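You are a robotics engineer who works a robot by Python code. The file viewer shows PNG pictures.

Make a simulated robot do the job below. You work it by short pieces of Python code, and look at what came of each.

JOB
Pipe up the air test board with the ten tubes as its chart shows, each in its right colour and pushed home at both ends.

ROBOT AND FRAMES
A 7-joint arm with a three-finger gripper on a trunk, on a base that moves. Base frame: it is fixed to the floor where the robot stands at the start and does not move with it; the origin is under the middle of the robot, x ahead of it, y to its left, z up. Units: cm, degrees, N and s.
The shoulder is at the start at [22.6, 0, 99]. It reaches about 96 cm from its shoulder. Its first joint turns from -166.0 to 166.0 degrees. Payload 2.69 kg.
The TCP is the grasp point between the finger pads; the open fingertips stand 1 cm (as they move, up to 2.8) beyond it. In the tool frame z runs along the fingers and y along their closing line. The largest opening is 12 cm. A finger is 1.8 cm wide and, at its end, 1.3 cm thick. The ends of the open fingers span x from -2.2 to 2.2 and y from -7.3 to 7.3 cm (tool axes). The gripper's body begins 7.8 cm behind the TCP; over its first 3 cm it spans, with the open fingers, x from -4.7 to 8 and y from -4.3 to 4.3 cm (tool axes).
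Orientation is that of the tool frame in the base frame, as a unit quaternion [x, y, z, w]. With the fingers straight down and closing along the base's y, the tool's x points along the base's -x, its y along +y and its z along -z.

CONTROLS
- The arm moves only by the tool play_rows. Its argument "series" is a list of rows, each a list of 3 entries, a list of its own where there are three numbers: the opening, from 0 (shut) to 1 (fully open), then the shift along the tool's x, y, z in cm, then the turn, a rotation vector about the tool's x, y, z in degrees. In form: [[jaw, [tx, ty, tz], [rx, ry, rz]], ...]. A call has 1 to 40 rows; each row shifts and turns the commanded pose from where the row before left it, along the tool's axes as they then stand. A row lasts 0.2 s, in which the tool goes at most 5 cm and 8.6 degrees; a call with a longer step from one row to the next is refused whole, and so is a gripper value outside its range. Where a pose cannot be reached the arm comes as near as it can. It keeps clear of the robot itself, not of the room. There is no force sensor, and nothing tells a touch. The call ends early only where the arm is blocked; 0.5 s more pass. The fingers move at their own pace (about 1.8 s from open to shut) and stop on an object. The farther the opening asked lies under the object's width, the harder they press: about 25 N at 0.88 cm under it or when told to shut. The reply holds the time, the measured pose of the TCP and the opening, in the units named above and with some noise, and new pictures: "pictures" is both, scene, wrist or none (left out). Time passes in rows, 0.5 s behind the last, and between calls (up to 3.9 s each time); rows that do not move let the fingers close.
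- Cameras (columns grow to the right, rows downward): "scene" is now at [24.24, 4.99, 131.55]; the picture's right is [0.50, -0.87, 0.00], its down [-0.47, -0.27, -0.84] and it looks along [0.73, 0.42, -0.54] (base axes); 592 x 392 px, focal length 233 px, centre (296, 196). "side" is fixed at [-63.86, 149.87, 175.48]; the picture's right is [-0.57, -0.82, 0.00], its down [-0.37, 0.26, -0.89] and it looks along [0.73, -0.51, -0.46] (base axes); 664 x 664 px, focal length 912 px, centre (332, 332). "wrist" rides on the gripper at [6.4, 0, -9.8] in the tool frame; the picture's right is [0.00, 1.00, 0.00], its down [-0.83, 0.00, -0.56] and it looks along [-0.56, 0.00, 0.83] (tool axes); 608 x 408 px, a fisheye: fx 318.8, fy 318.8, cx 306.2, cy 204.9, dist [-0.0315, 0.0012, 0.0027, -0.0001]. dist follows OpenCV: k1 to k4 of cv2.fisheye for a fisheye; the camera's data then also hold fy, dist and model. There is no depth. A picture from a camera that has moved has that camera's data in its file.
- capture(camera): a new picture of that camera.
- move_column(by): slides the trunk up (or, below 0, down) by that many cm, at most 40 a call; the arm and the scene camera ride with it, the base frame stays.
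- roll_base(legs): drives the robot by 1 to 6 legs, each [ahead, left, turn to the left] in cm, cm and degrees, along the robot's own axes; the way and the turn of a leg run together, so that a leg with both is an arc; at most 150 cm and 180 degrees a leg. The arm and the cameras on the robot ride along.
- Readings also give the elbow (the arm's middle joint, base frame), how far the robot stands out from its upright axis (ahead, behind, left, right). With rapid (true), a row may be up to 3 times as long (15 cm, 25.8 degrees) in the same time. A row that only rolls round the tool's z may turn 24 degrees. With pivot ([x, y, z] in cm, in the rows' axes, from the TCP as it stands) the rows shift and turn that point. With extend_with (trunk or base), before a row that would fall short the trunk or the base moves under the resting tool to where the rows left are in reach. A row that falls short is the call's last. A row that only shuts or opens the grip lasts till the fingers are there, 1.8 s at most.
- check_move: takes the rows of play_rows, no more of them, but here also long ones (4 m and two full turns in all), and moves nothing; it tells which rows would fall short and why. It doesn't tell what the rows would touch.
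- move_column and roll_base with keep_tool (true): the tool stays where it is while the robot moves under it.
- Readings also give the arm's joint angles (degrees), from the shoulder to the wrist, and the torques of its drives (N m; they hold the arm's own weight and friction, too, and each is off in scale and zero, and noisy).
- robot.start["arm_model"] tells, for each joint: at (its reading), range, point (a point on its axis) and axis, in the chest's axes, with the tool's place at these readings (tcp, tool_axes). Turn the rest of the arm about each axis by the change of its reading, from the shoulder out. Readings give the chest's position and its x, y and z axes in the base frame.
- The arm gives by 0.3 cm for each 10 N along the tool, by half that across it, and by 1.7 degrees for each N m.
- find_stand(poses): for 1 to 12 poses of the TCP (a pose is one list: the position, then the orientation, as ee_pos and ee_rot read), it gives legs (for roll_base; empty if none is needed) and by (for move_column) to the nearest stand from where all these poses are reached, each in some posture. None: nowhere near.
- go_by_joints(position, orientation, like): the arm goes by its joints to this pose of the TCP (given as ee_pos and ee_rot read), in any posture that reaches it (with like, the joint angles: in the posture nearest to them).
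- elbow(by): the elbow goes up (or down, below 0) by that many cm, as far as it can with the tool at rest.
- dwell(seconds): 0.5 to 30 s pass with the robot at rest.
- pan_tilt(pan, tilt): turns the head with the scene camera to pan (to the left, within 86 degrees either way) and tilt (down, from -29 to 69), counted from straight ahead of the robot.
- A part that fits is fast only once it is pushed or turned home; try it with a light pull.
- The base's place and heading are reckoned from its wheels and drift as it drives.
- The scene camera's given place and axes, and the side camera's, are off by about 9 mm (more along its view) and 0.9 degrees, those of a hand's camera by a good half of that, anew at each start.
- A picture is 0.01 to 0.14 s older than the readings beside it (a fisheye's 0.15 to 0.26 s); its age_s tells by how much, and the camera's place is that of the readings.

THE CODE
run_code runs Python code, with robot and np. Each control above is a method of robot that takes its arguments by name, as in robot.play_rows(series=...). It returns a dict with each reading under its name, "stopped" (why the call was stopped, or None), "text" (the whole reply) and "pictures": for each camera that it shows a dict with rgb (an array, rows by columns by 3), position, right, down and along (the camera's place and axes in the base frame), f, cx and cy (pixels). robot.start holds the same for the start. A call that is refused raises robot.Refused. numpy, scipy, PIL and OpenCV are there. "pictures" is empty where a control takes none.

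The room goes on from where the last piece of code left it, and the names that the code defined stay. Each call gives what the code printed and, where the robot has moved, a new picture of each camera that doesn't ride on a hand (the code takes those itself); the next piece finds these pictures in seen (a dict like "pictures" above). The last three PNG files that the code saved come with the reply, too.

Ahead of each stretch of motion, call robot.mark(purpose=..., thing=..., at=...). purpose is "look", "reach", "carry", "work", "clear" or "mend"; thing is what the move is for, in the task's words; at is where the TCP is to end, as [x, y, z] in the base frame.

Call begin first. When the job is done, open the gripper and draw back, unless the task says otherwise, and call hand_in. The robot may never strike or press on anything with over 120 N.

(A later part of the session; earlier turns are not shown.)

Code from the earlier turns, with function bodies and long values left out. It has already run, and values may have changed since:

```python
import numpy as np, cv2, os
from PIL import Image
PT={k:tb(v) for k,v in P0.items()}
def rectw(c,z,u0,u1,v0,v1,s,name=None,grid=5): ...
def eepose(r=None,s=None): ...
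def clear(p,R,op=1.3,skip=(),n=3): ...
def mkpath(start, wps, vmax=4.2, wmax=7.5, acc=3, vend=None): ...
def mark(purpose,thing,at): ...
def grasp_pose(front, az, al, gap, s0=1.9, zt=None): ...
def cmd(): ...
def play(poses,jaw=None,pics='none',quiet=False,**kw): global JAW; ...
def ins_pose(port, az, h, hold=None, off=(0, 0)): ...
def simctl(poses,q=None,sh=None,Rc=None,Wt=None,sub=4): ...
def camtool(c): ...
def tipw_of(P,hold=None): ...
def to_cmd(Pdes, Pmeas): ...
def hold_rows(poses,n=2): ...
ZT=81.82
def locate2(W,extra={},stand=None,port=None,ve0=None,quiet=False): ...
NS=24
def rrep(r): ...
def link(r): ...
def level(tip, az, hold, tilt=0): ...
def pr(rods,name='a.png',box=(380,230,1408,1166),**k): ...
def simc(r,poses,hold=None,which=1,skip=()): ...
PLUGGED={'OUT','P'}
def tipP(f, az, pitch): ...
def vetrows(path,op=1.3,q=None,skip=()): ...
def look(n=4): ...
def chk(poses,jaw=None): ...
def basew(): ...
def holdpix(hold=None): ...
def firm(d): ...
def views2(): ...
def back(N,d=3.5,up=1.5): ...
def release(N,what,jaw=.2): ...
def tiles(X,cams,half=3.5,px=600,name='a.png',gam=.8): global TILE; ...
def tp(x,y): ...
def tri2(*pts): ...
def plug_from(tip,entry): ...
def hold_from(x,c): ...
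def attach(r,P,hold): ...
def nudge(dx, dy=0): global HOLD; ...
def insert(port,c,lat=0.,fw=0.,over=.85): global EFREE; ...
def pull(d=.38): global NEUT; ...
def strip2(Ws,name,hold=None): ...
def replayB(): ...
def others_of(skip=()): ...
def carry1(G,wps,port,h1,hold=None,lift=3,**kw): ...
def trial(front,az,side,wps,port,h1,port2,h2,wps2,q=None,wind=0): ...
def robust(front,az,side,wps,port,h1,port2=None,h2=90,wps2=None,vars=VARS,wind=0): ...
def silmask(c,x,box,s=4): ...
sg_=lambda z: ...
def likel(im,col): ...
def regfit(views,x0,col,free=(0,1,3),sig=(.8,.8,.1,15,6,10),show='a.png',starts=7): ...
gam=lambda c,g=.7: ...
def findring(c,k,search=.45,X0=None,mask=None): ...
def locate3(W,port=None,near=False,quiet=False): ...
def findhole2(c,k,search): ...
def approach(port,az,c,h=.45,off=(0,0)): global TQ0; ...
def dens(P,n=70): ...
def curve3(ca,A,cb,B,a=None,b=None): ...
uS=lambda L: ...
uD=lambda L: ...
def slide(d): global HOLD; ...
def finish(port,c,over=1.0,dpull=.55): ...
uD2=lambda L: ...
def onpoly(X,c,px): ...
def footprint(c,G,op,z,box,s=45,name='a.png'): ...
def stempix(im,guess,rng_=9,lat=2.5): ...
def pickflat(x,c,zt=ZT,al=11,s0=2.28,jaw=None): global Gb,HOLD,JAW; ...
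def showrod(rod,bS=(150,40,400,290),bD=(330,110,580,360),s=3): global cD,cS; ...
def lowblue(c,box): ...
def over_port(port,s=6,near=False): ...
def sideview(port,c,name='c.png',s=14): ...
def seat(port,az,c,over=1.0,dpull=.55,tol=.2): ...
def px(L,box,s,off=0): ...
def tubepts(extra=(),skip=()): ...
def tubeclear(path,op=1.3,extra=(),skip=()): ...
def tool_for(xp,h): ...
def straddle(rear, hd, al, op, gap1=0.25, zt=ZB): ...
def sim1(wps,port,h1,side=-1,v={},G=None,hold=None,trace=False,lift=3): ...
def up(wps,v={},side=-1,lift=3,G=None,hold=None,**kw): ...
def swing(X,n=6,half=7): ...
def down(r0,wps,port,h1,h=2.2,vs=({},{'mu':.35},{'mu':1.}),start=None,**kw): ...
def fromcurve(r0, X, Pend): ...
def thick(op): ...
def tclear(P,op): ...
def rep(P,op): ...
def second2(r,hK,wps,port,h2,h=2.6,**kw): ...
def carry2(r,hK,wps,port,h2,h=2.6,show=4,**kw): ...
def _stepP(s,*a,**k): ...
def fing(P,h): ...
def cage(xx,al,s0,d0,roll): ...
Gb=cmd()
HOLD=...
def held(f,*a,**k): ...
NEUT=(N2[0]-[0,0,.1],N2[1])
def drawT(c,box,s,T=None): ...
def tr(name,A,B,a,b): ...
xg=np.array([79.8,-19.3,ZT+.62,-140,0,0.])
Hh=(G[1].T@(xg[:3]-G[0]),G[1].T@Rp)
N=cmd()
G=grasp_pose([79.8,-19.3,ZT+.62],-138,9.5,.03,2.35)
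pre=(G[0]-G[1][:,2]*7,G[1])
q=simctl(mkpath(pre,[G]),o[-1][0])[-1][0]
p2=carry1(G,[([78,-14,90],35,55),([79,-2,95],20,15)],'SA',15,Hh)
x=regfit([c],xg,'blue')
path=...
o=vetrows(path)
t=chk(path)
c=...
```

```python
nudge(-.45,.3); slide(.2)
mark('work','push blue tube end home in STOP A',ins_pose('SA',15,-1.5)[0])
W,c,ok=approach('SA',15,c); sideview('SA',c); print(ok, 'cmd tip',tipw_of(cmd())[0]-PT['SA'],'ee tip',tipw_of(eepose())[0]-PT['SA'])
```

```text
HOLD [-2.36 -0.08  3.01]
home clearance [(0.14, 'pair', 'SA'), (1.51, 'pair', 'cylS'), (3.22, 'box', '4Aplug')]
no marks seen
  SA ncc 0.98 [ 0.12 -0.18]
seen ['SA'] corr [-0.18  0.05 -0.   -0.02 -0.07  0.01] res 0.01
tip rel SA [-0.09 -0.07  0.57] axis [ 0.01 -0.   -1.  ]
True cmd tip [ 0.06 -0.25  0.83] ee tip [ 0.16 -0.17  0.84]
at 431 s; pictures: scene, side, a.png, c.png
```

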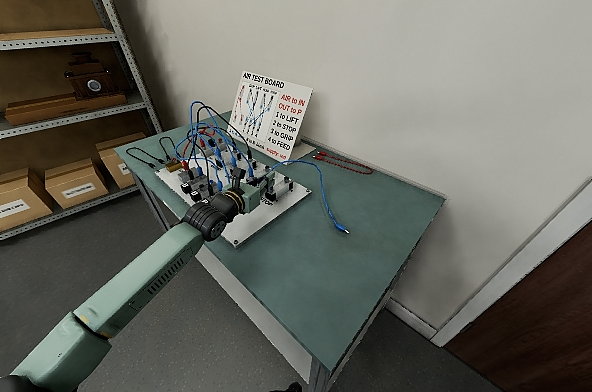

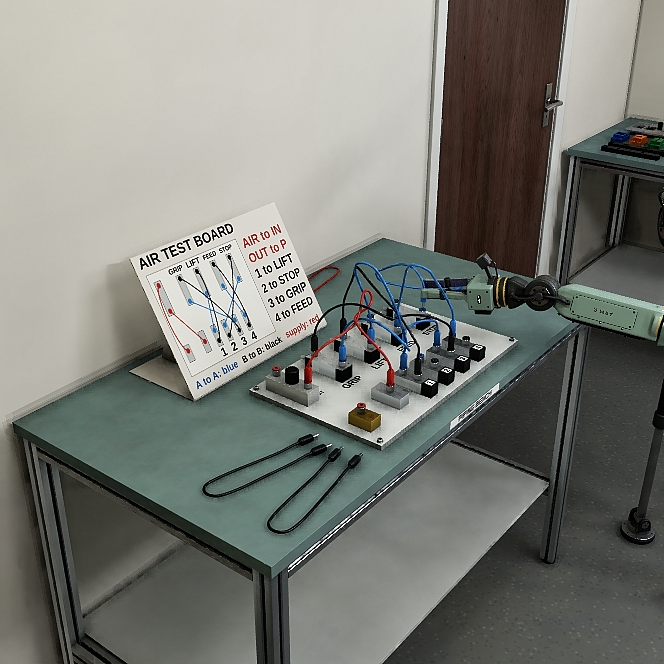

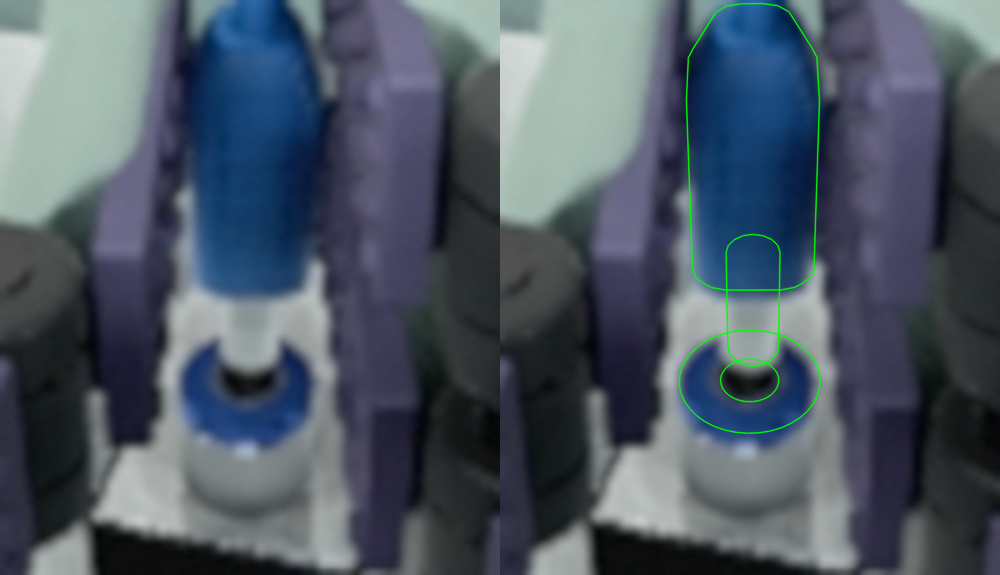

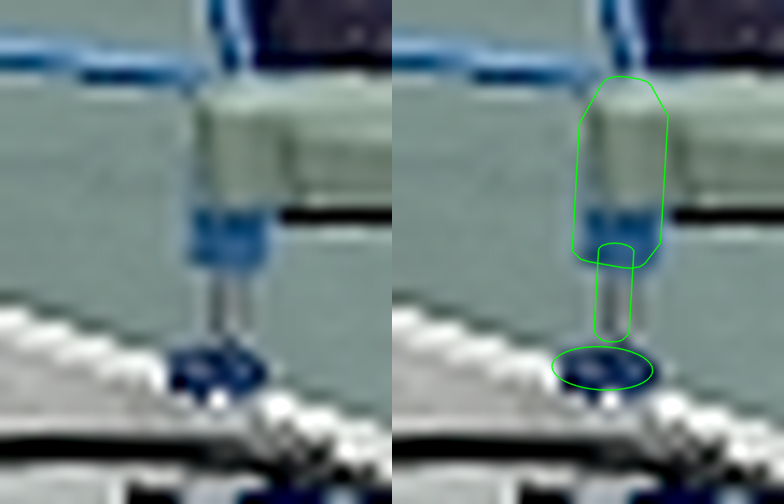

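```python
finish('SA',c,over=1.05,dpull=.4)
```

```text
entered: F [ 3.81 -0.71  2.87]
pushed: F [-0.81  1.05 18.59] ee z 90.44 err [0.04 0.01 1.1 ]
no marks seen
tip rel [ 0.22 -0.14 -1.39]
pull: up 1.50 F [ 0.19  0.06 -8.4 ] ee z 90.44
at 434 s; pictures: scene, side, b.png
```

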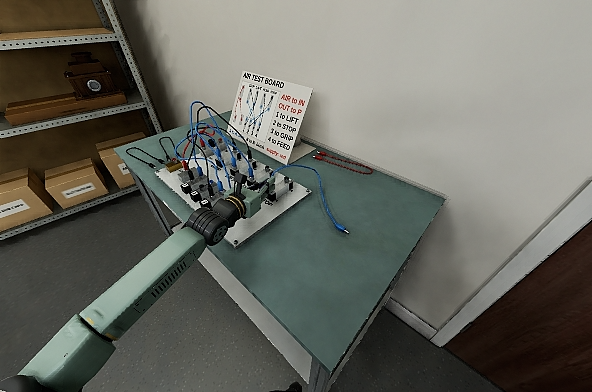

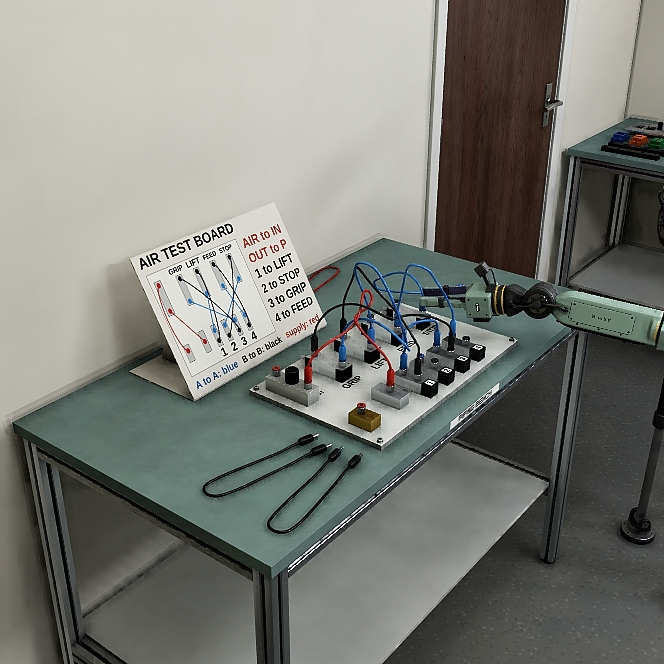

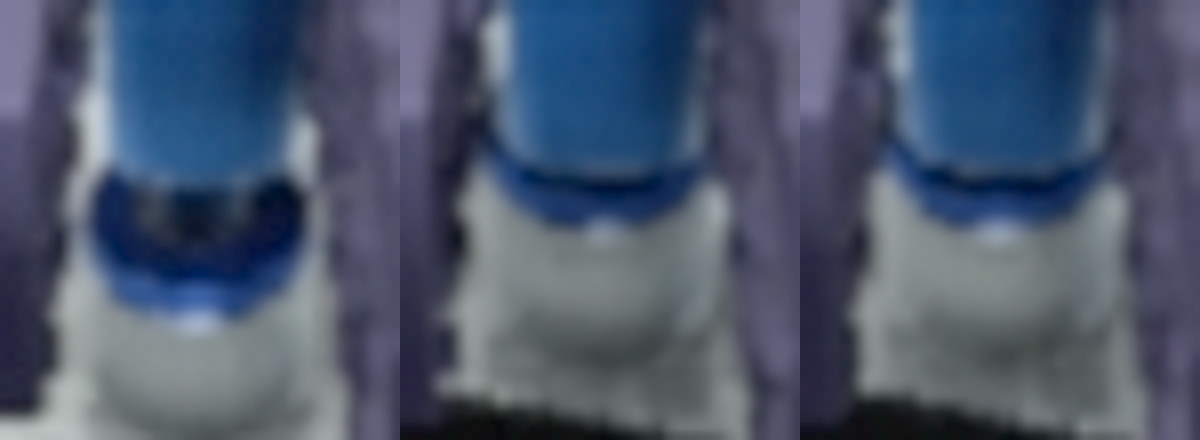

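```python
PLUGGED.add('SA')
cS,cD=views2(); rectw(cS,ZT+.6,68,106,-30,12,20,'a.png')
W,c=look(2); Image.fromarray(W['rgb']).resize((1216,816),Image.BICUBIC).save('b.png')
```

```text
at 434 s; pictures: a.png, b.png
```

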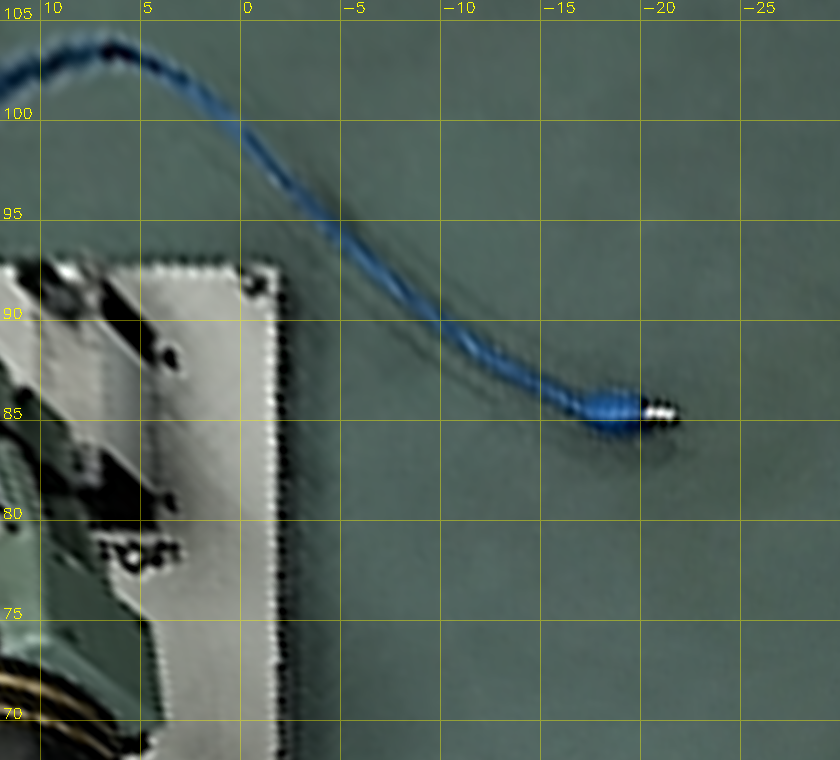

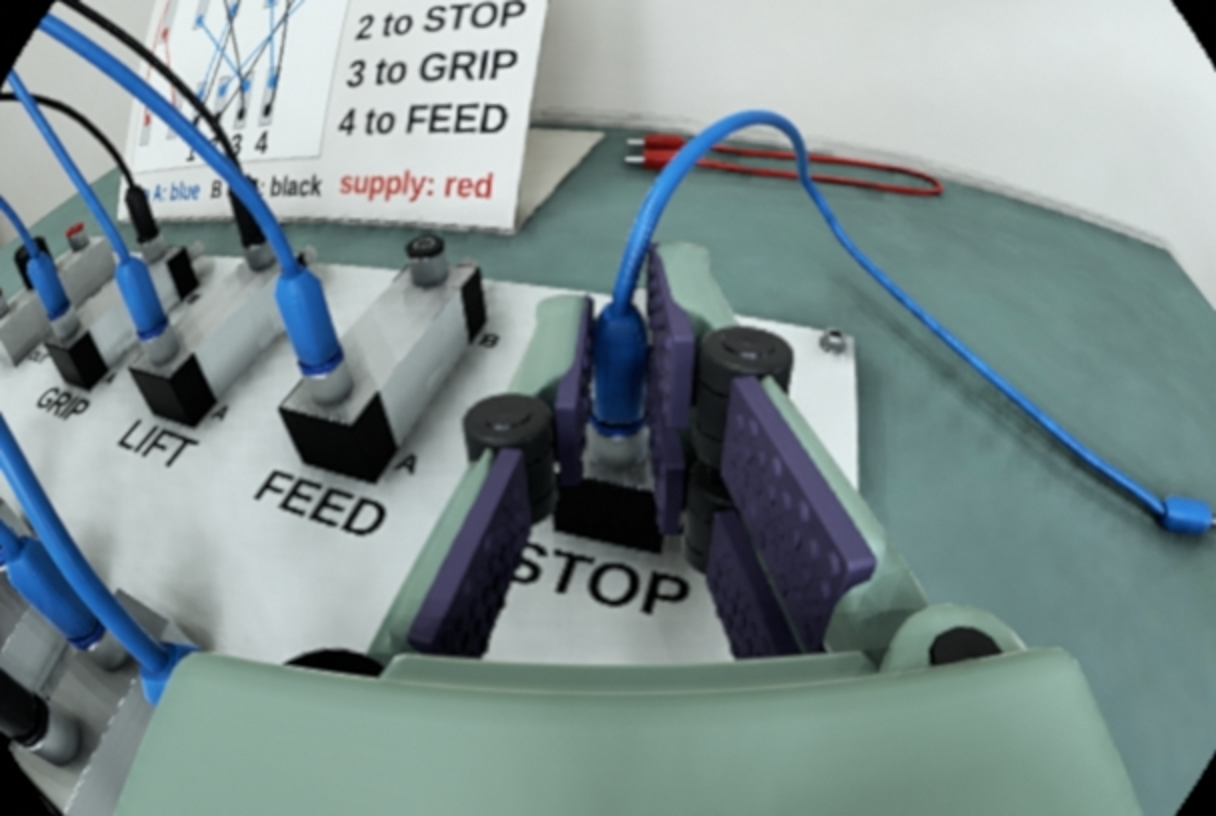

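```python
r0,_=sim1([([78,-14,90],38,55),([79,-2,95],20,15)],'SA',15,-1,{'mu':.5},Gb,HOLD)
xg=np.array([84.8,-20.4,ZT+.62,-92,0,0.]); G2=grasp_pose(xg[:3],-92,9.5,.03,2.35,ZT-.08)
Gb_=Gb; Gb=G2
r1,hK=held(attach,r0,G2,HOLD)
N=NEUT; pre=(G2[0]-G2[1][:,2]*7,G2[1])
pth=mkpath(N,[back(N),tipP([75,-5,96],30,40),pre],wmax=7.8); o=vetrows(pth,op=2.4); tubeclear(pth,2.4,extra=[r1.pts()[:NS+1]])
qg=simctl(mkpath(pre,[G2]),o[-1][0])[-1][0]
out={}
for nm,wps in [('hi',[([80,-12,96],70,50),([72,2,106],40,10),([63,16,104],20,0),([63,22,96],12,0),([66.5,23,91],12,0)]),
               ('mid',[([80,-12,94],70,50),([70,1,101],40,10),([62,15,99],20,0),([63,22,94],12,0),([66.5,23,90.5],12,0)])]:
    print(nm); L=(G2[0]-G2[1][:,2]*2+[0,0,2],G2[1]); path=mkpath(G2,[L]+[level(t,hh,HOLD,tl) for t,hh,tl in wps]+[ins_pose('2A',12,1.6)],wmax=7.8)
    r2=r1.copy(); r2.log=[]; held(simc,r2,path+[ins_pose('2A',12,-1.5)],hK,2); out[nm]=r2
    print(link(r2),rrep(r2),np.round(r2.pts()[:NS+1:2]).astype(int).tolist()); vetrows(path,q=qg); tubeclear(path)
print(clear(*ins_pose('2A',12,-1.5),n=5)); print(clear(*ins_pose('2A',5,-1.5),n=5))
pr(list(out.values()))
```

```text
{'mu': 0.5} free end front [ 83.6 -19.2  82.4] az -109 el -0 (10.26, 'cam', 'screws') (-79, -21)
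  end q [ -34.  104.   86.   91.   66.   92. -101.] psi 83 min margin 10.7 max step 14 arm (7.7, 'table') err 0.02
  rows 19 hand ((0.34, 'single', 'SAplug'), 0) psi [102, 103, 100, 92, 85, 81, 79, 80, 82, 83]
  tubes {'R1': (26.4, 2, 'single'), 'GA': (13.3, 2, 'links'), 'GB': (13.7, 2, 'box'), 'LA': (20.7, 2, 'single'), 'LB': (23.1, 2, 'single'), 'FA': (6.8, 2, 'links'), 'x0': (4.8, 2, 'single')}
hi
(-312, -99) apex [ 68.  11. 103.] minz 94.6 E 480 tw -101 [[80, 5, 90], [79, 7, 93], [77, 9, 96], [74, 10, 98], [72, 12, 100], [69, 13, 102], [68, 11, 103], [70, 11, 101], [70, 15, 101], [69, 18, 99], [69, 21, 97], [69, 23, 93], [69, 23, 90]]
  end q [-75.  64.  66.  79.  60.  48.  59.] psi 124 min margin 3.7 max step 28 arm (13.7, 'table') err 0.01
  rows 26 hand ((0.82, 'pair', 'table'), 0) psi [82, 79, 71, 68, 76, 91, 108, 123, 124]
  tubes {'R1': (11.3, 24, 'single'), 'GA': (1.2, 25, 'pair'), 'GB': (0.1, 24, 'pair'), 'LA': (4.2, 25, 'single'), 'LB': (4.2, 23, 'single'), 'FA': (5.1, 21, 'pair')}
mid
(-312, -99) apex [ 68.  11. 103.] minz 94.6 E 479 tw -100 [[80, 5, 90], [79, 7, 93], [77, 9, 96], [74, 10, 98], [72, 12, 100], [69, 13, 102], [68, 11, 103], [70, 11, 101], [70, 15, 100], [69, 18, 99], [69, 21, 97], [69, 23, 93], [69, 23, 90]]
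  end q [-72. 107. 123.  79. 137. -40. -59.] psi 54 min margin 3.0 max step 24 arm (16.2, 'table') err 0.01
  rows 25 hand ((0.82, 'pair', 'table'), 0) psi [82, 79, 71, 68, 74, 87, 56, 52, 54]
  tubes {'R1': (11.3, 23, 'single'), 'GA': (1.2, 24, 'pair'), 'GB': (0.1, 23, 'pair'), 'LA': (4.2, 24, 'single'), 'LB': (4.2, 22, 'single'), 'FA': (5.7, 20, 'pair')}
[(0.14, 'pair', '2A'), (0.91, 'pair', '2B'), (1.33, 'pair', 'valve2'), (1.82, 'links', '3Bplug'), (2.01, 'links', '3B')]
[(0.14, 'pair', '2A'), (0.72, 'pair', '2B'), (1.33, 'pair', 'valve2'), (2.44, 'links', '3Bplug'), (2.58, 'links', '3B')]
at 434 s; pictures: a.png
```

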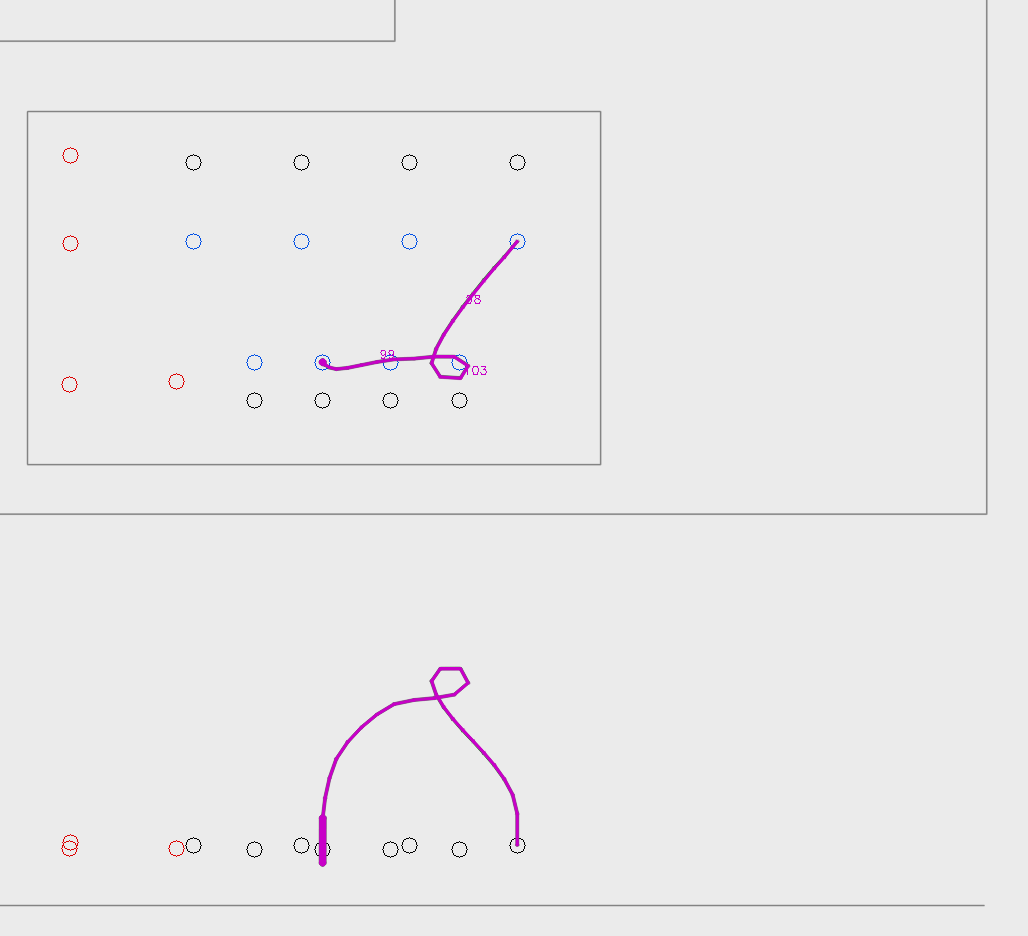

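```python
def mk2(G,wps,port,h2,h,**kw):
    L=(G[0]-G[1][:,2]*2+[0,0,2],G[1]); return mkpath(G,[L]+[level(t,hh,HOLD,tl) for t,hh,tl in wps]+[ins_pose(port,h2,h)],wmax=7.8,**kw)
cands={'a':[([80,-12,94],65,65),([71,1,102],35,45),([63,15,100],15,30),([63,22,94],12,12),([66.5,23,90.3],12,3)],
'b':[([80,-12,94],55,65),([71,1,102],15,40),([63,15,100],8,25),([63,22,94],10,10),([66.5,23,90.3],12,2)],
'c':[([80,-12,94],70,65),([71,1,102],50,50),([63,15,100],30,40),([63,22,94],14,20),([66.5,23,90.3],12,5)],
'd':[([79,-12,94],50,60),([70,0,101],5,25),([62,15,99],0,10),([63,22,94],8,3),([66.5,23,90.3],12,0)]}
for nm,wps in cands.items():
    path=mk2(G2,wps,'2A',12,1.6); print(nm); o=vetrows(path,q=qg); tubeclear(path); print([np.round(x[0]).astype(int).tolist() for x in o[4::4]])
```

```text
a
  end q [-71.  57.  54.  79.  73.  55.  55.] psi 137 min margin 11.2 max step 13 arm (13.0, 'table') err 0.01
  rows 22 hand ((0.8, 'pair', 'table'), 0) psi [82, 82, 79, 77, 80, 88, 100, 112, 122, 132, 137]
  tubes {'R1': (11.3, 20, 'single'), 'GA': (1.2, 21, 'pair'), 'GB': (0.1, 20, 'pair'), 'LA': (4.2, 21, 'single'), 'LB': (4.2, 19, 'single'), 'FA': (3.5, 16, 'pair')}
[[-36, 109, 85, 97, 74, 93, -91], [-54, 112, 74, 107, 84, 87, -65], [-74, 98, 62, 108, 87, 76, -20], [-77, 79, 57, 87, 78, 70, 28], [-71, 57, 54, 79, 73, 56, 54]]
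b
  end q [-70.  56.  52.  79.  75.  57.  54.] psi 139 min margin 13.2 max step 12 arm (12.9, 'table') err 0.01
  rows 24 hand ((0.84, 'pair', 'table'), 0) psi [82, 81, 79, 84, 98, 115, 127, 138]
  tubes {'R1': (11.3, 22, 'single'), 'GA': (1.2, 23, 'pair'), 'GB': (0.1, 22, 'pair'), 'LA': (4.2, 23, 'single'), 'LB': (4.2, 21, 'single'), 'FA': (4.1, 18, 'pair')}
[[-36, 108, 84, 96, 73, 93, -88], [-49, 110, 76, 106, 84, 87, -62], [-67, 100, 63, 110, 84, 80, -23], [-77, 83, 56, 97, 78, 77, 17], [-74, 63, 52, 80, 75, 65, 48]]
c
  end q [-71.  58.  55.  79.  72.  55.  55.] psi 136 min margin 9.5 max step 13 arm (13.1, 'table') err 0.01
  rows 22 hand ((0.84, 'pair', 'table'), 0) psi [82, 82, 78, 76, 79, 87, 97, 107, 118, 128, 135]
  tubes {'R1': (11.3, 20, 'single'), 'GA': (1.2, 21, 'pair'), 'GB': (0.1, 20, 'pair'), 'LA': (4.2, 21, 'single'), 'LB': (4.2, 19, 'single'), 'FA': (2.6, 15, 'pair')}
[[-37, 110, 85, 98, 75, 92, -93], [-57, 114, 73, 106, 85, 88, -65], [-74, 101, 66, 102, 88, 78, -23], [-76, 81, 61, 84, 80, 68, 26], [-72, 59, 55, 79, 72, 56, 54]]
d
  end q [-70.  57.  53.  79.  74.  56.  55.] psi 138 min margin 13.0 max step 14 arm (13.0, 'table') err 0.01
  rows 26 hand ((0.87, 'pair', 'table'), 0) psi [82, 81, 78, 82, 95, 115, 129, 135, 138]
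  tubes {'R1': (11.3, 24, 'single'), 'GA': (1.2, 25, 'pair'), 'GB': (0.1, 24, 'pair'), 'LA': (4.2, 25, 'single'), 'LB': (4.2, 23, 'single'), 'FA': (5.4, 21, 'pair')}
[[-36, 108, 84, 97, 73, 93, -89], [-49, 110, 77, 111, 86, 86, -67], [-69, 98, 65, 120, 90, 73, -34], [-81, 77, 56, 112, 76, 69, 14], [-76, 69, 50, 83, 66, 74, 47], [-71, 57, 53, 79, 74, 56, 54]]
at 434 s; pictures: none, as the robot has not moved
```

```python
Gb=Gb_
N=NEUT; pth=mkpath(N,[back(N),tipP([75,-5,96],30,40),pre],wmax=7.8); t=chk([N]+pth); print(t)
if 'every' in t:
    release(N,'blue tube end in STOP A',.19)
    mark('reach','free end of the blue tube, for 2A',G2[0]); play(hold_rows(pth),.22)
    W,c=look(3); x=regfit([c],xg,'blue'); print(x); Image.fromarray(W['rgb']).save('b.png')
```

```text
every row is in reach
t 439.5 tcp [ 85.15 -16.22  92.03] err [ 0.13  0.13 -0.11] rot err [ 0.08 -0.16  0.28] open 2.58 
   q [-33.4, 103.7, 86.1, 91.0, 66.7, 91.9, -100.2] psi 83 cz 103.4 tq [-0.39, 17.97, -10.74, -0.94, -0.26, 0.02, -0.05]
region fit [ 85.1  -20.37  82.44 -89.16   0.     0.  ] score 57.5
[ 85.1  -20.37  82.44 -89.16   0.     0.  ]
at 440 s; pictures: scene, side, a.png, b.png
```

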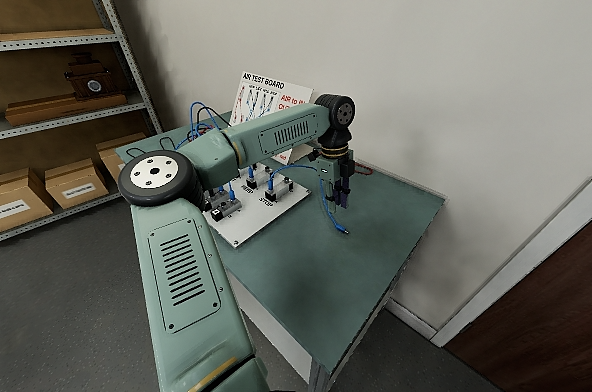

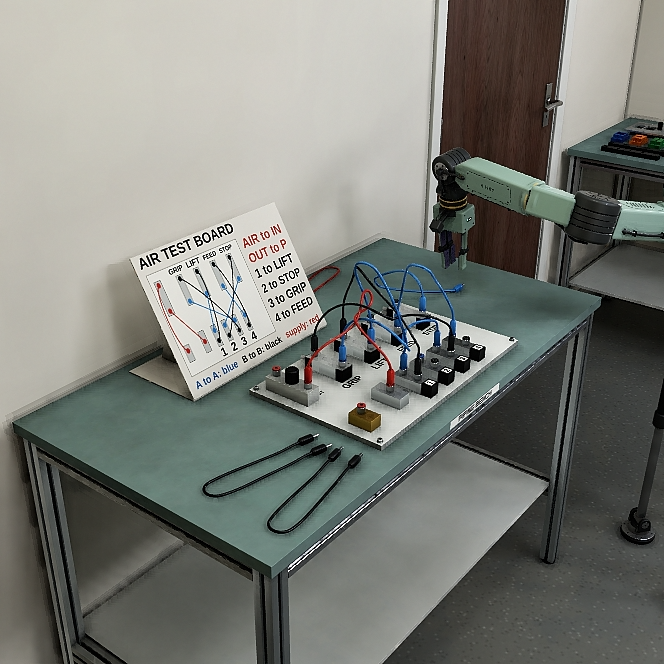

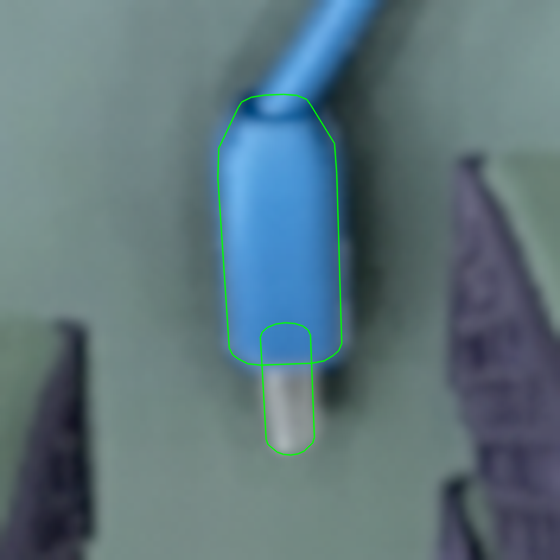

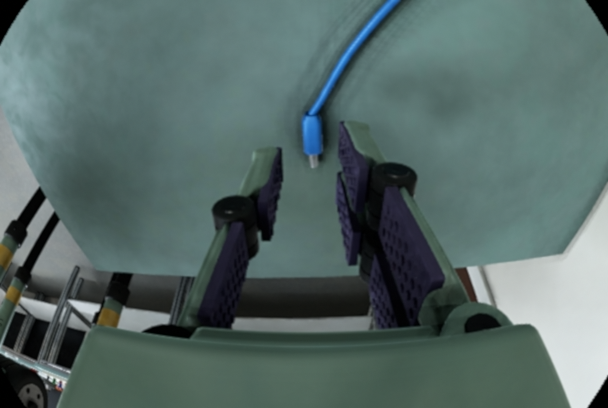

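```python
xa,cb=pickflat(x,c,zt=ZT-.08,al=9.5,s0=2.35,jaw=.26); print(HOLD[0])
```

```text
grasp [ 85.1  -17.49  85.23] [(-0.05, 'pair', 'table'), (10.67, 'cam', 'board'), (11.23, 'cam', 'screws')]
t 441.6 tcp [ 84.87 -17.39  85.24] err [-0.23  0.11  0.01] rot err [-0.17 -0.24  0.18] open 3.12 
   q [-33.9, 99.5, 91.4, 95.6, 71.4, 85.2, -104.9] psi 82 cz 103.41 tq [-0.6, 17.2, -11.42, -0.45, -0.21, -0.19, -0.23]
in hand: front [-2.5   0.16  3.24] lean 9.5 yaw 0.2 s0 2.45
moved [ 0.12 -0.03]
shift [ 0.24 -0.1   0.  ]
t 442.5 tcp [ 85.18 -17.43  85.25] err [-0.15  0.17  0.02] rot err [-0.17 -0.24  0.18] open 1.28 
   q [-33.4, 99.4, 91.5, 95.1, 71.5, 85.2, -104.9] psi 82 cz 103.41 tq [-0.78, 16.49, -10.72, -0.61, -0.02, -0.24, -0.09]
hold [-2.59 -0.05  3.27  9.68  0.6 ] +- [0.05 0.02 0.07 0.6  1.01] res [ 0.05 -0.24 -0.05  0.27  0.22  0.2  -0.05]
[-2.59 -0.05  3.27]
at 443 s; pictures: scene, side, a.png
```

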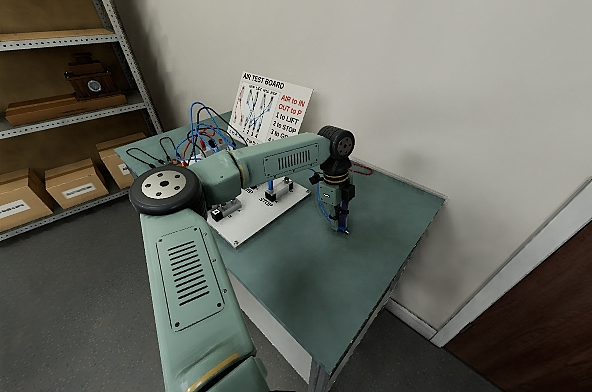

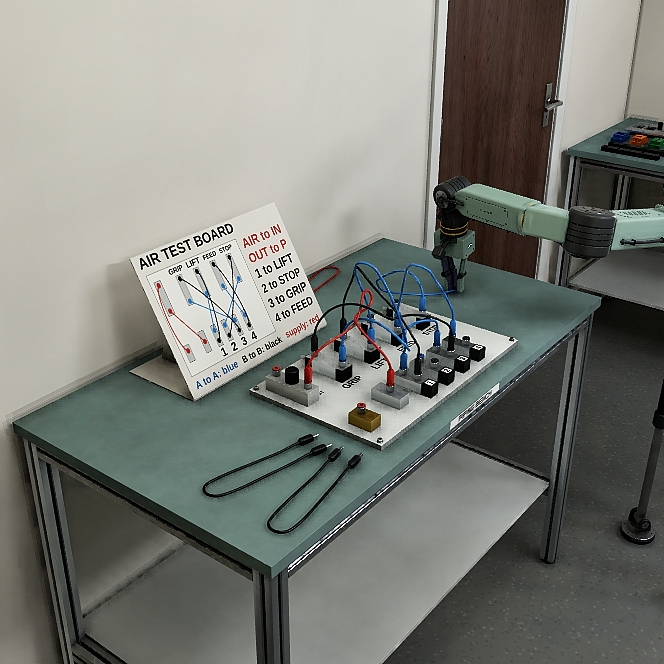

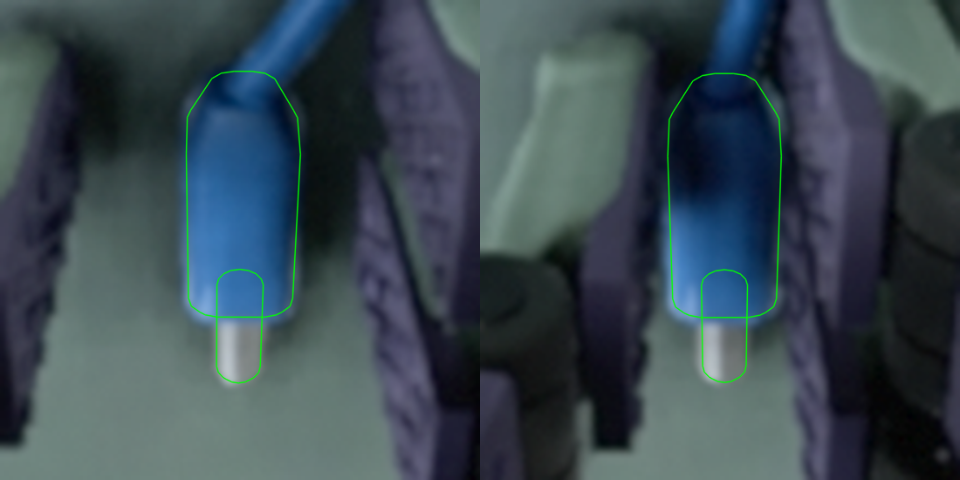

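```python
slide(.15)
wps=[([80,-12,95],55,65),([71,1,104],15,40),([63,15,101],8,25),([63,22,94.5],10,10)]
L=(Gb[0]-Gb[1][:,2]*2+[0,0,2],Gb[1]); path=mkpath(Gb,[L]+[level(t,hh,HOLD,tl) for t,hh,tl in wps]+[level([64.5,22.9,91.5],11,HOLD,4)],wmax=7.8,vend=5)
o=vetrows(path); tubeclear(path); t=chk(path); print(t)
if 'every' in t:
    mark('carry','blue tube end to 2A',ins_pose('2A',12,-1.5)[0]); play(hold_rows(path),0)
    W,c=look(3); Image.fromarray(W['rgb']).resize((1216,816),Image.BICUBIC).save('a.png')
    cS,cD=views2(); Image.fromarray(np.hstack([drawT(cS,(170,85,310,225),5),np.pad(drawT(cD,(340,240,500,380),5),((0,0),(0,0),(0,0)))])).save('b.png')
```

```text
HOLD [-2.5  -0.05  3.15]
  end q [-73.  60.  50.  79.  75.  64.  51.] psi 138 min margin 12.5 max step 12 arm (19.0, 'table') err 0.01
  rows 24 hand ((0.85, 'pair', 'table'), 0) psi [82, 80, 78, 84, 97, 115, 127, 136]
  tubes {'R1': (12.3, 23, 'single'), 'GA': (5.7, 23, 'pair'), 'GB': (3.0, 23, 'pair'), 'LA': (6.4, 23, 'single'), 'LB': (5.0, 23, 'single'), 'FA': (4.0, 19, 'pair')}
every row is in reach
t 447.9 tcp [62.34 22.52 96.24] err [0.15 0.16 0.07] rot err [-0.19 -0.21 -0.07] open 1.28 
   q [-73.1, 61.1, 50.9, 78.8, 74.0, 63.3, 50.6] psi 137 cz 103.31 tq [-0.91, 20.93, -9.32, 6.53, -1.08, -1.05, -0.32]
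at 448 s; pictures: scene, side, a.png, b.png
```

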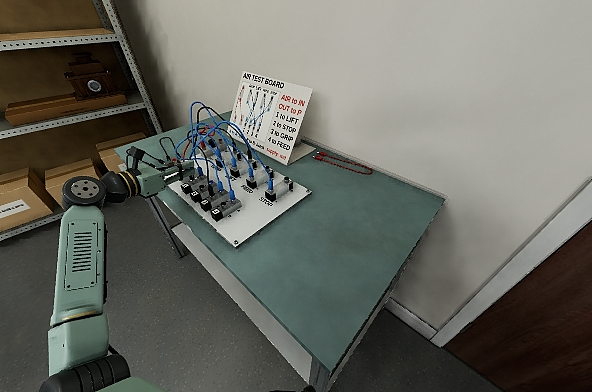

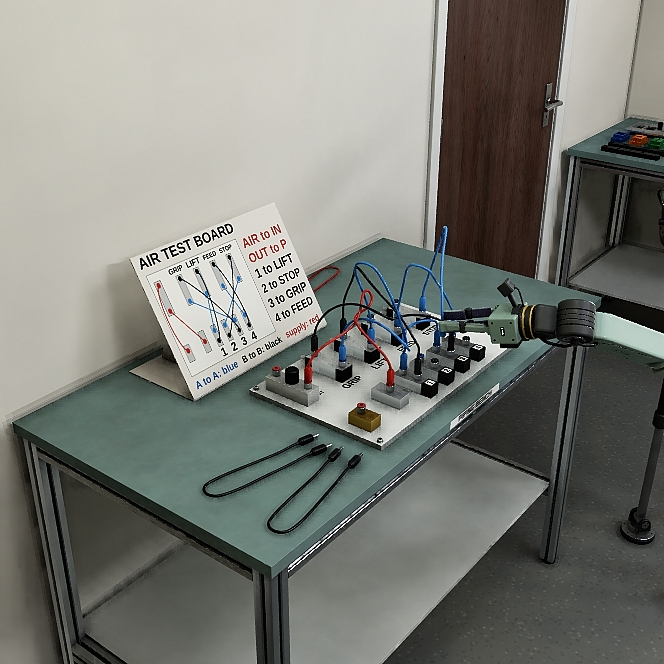

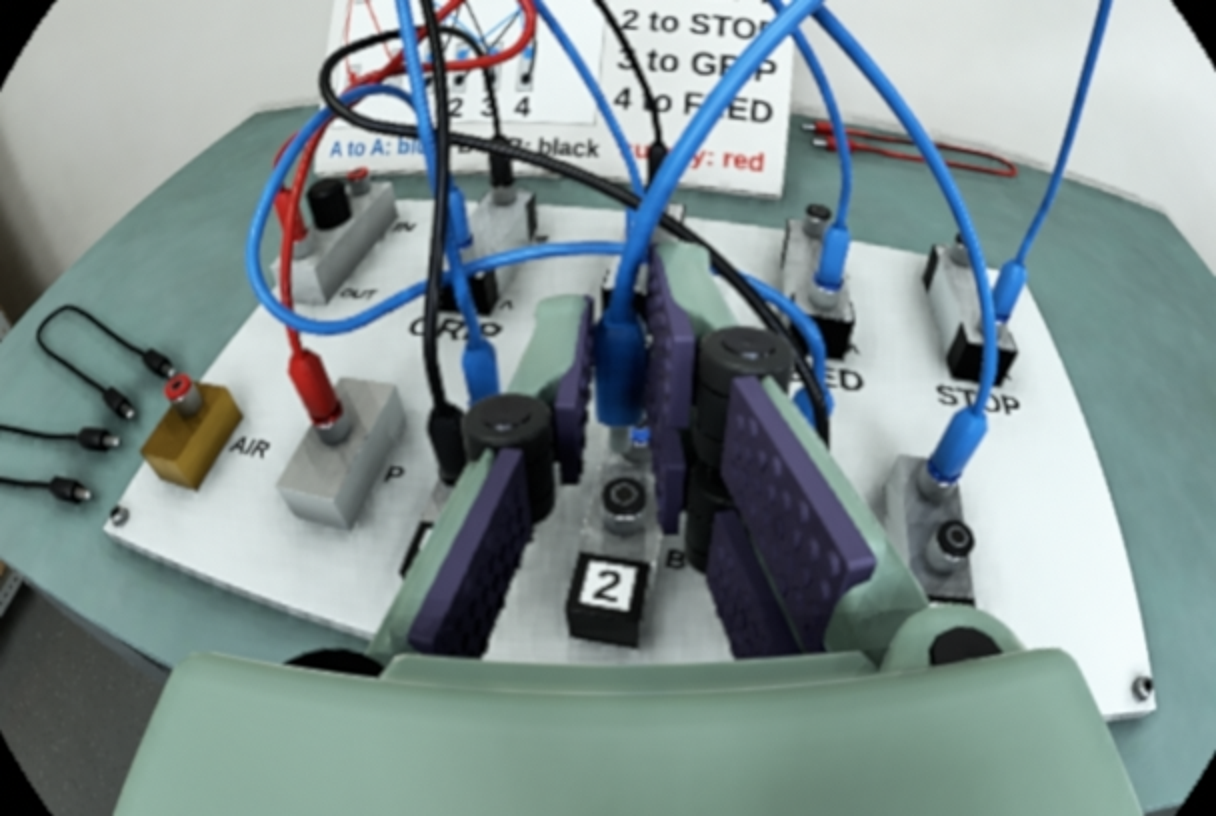

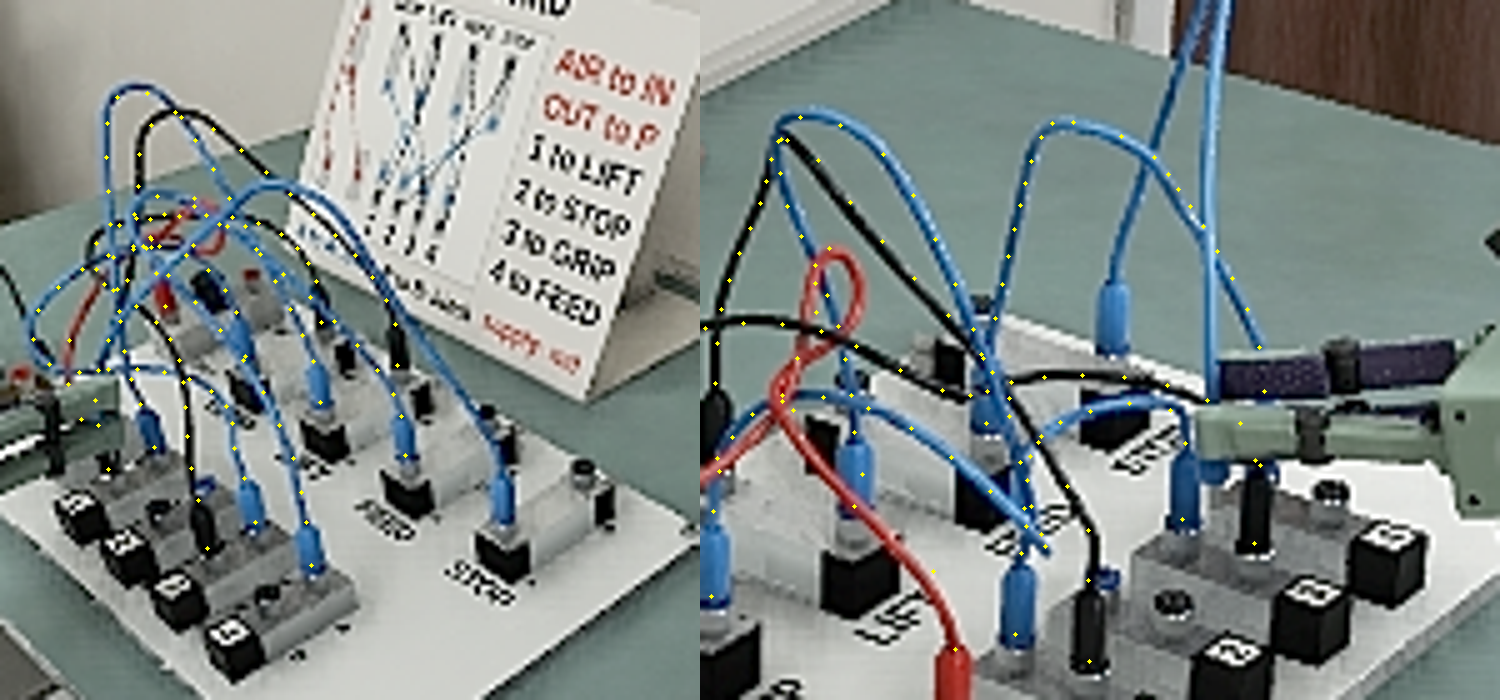

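```python
c,o=locate2(W); 
Gc=to_cmd(ins_pose('2A',12,1.3),camtool(c)); print(Gc[0]-ins_pose('2A',12,1.3)[0])
mid=(Gc[0]+[-1.8,-.2,.7],Gc[1])
path=mkpath(cmd(),[mid,Gc],vmax=2,vend=5); vetrows(path); tubeclear(path)
play(hold_rows(path),0); W,c=over_port('2A'); sideview('2A',c)
```

```text
seen ['AIR'] corr [-0.16  0.06 -0.12 -0.04 -0.19 -0.04] res 0.17
[ 0.21 -0.09 -0.04]
  end q [-69.  56.  51.  78.  75.  57.  55.] psi 140 min margin 52.3 max step 2 arm (12.7, 'table') err 0.02
  rows 7 hand ((1.96, 'links', '3Bplug'), 6) psi [138, 139, 140, 140, 140, 140, 140]
  tubes {'R1': (11.4, 5, 'single'), 'GA': (1.0, 6, 'pair'), 'GB': (0.2, 3, 'pair'), 'LA': (4.3, 6, 'single'), 'LB': (4.3, 2, 'single'), 'FA': (7.3, 2, 'pair')}
t 449.8 tcp [66.92 22.55 92.78] err [0.12 0.1  0.09] rot err [-0.1  -0.15  0.18] open 1.28 
   q [-69.1, 55.8, 51.3, 78.1, 74.9, 56.9, 55.2] psi 140 cz 103.31 tq [-0.86, 20.12, -8.61, 7.49, -1.22, -1.05, -0.15]
seen ['AIR', '2A'] corr [-0.04  0.08 -0.11 -0.03 -0.07  0.07] res 0.09
tip rel 2A [-0.05  0.12  1.17] axis [-0.    0.01 -1.  ]
stem seen minus model {'front': array([-0.25,  0.25]), 'tip': array([-0.22,  2.12])}
at 450 s; pictures: scene, side, b.png, a.png, c.png
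```

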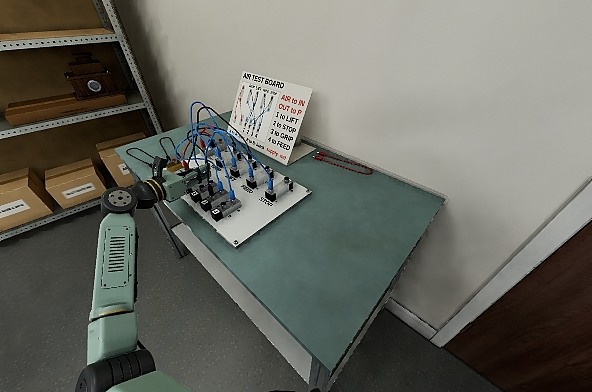

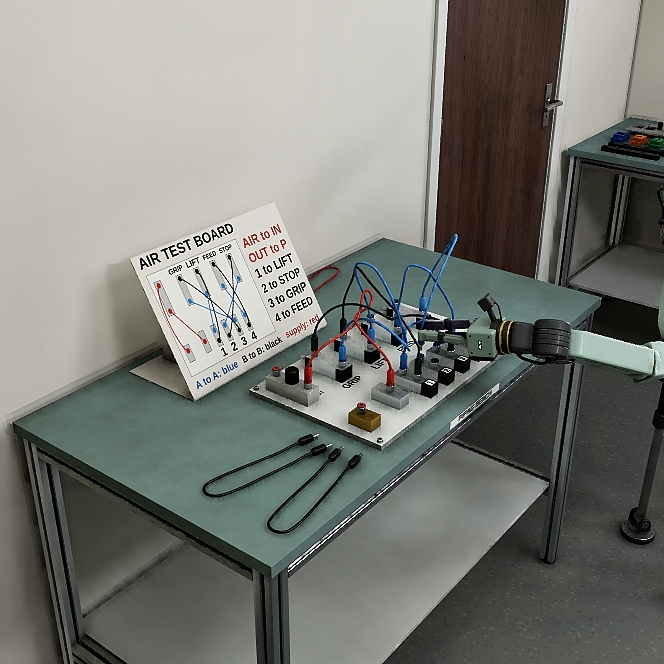

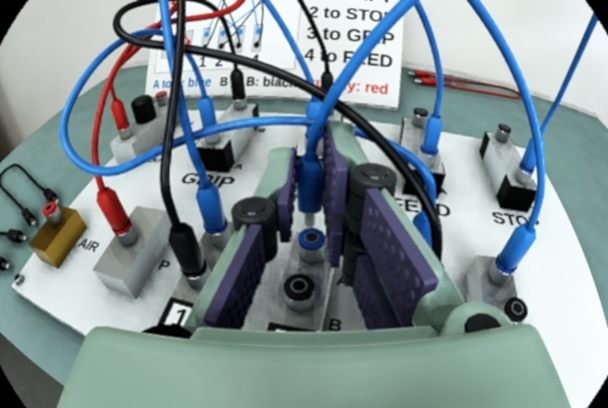

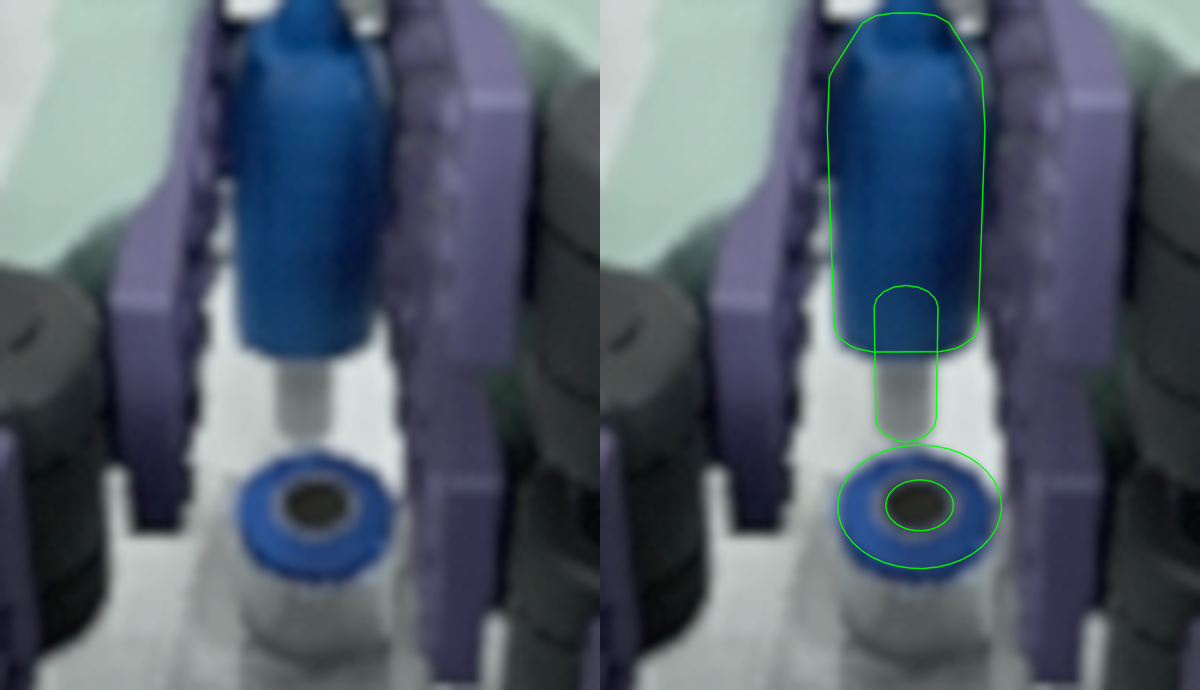

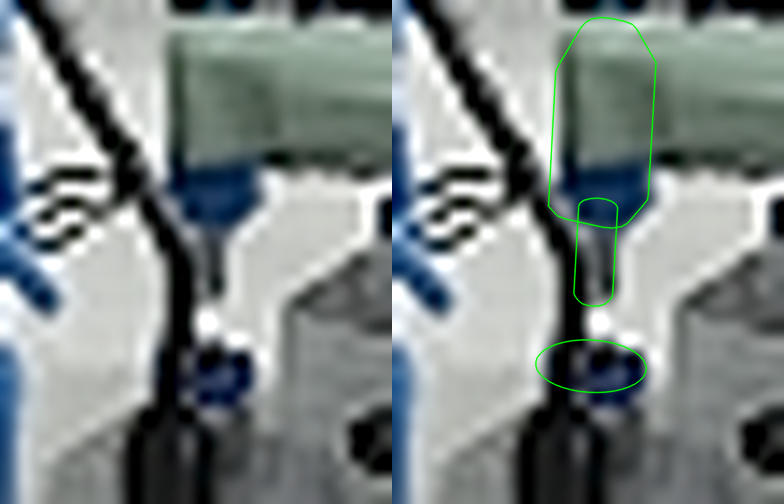

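```python
nudge(-.3,.1); slide(.06)
mark('work','push blue tube end home in 2A',ins_pose('2A',12,-1.5)[0])
W,c=seat('2A',12,c,over=1.0,dpull=.35)
```

```text
HOLD [-2.47 -0.07  3.1 ]
home clearance [(0.26, 'pair', '2A'), (0.99, 'pair', '2B'), (1.45, 'pair', 'valve2')]
seen ['2A'] corr [-0.23  0.07 -0.   -0.03 -0.08  0.01] res 0.01
tip rel 2A [ 0.18 -0.02  0.37] axis [ 0.01 -0.   -1.  ]
entered: F [0.74 0.31 4.33]
pushed: F [ 1.07 -0.04 18.97] ee z 90.07 err [-0.01  0.11  1.01]
no marks seen
tip rel [ 0.11 -0.16 -1.39]
pull: up 1.37 F [ 0.79  0.29 -5.4 ] ee z 90.21
at 454 s; pictures: scene, side, a.png, b.png
```

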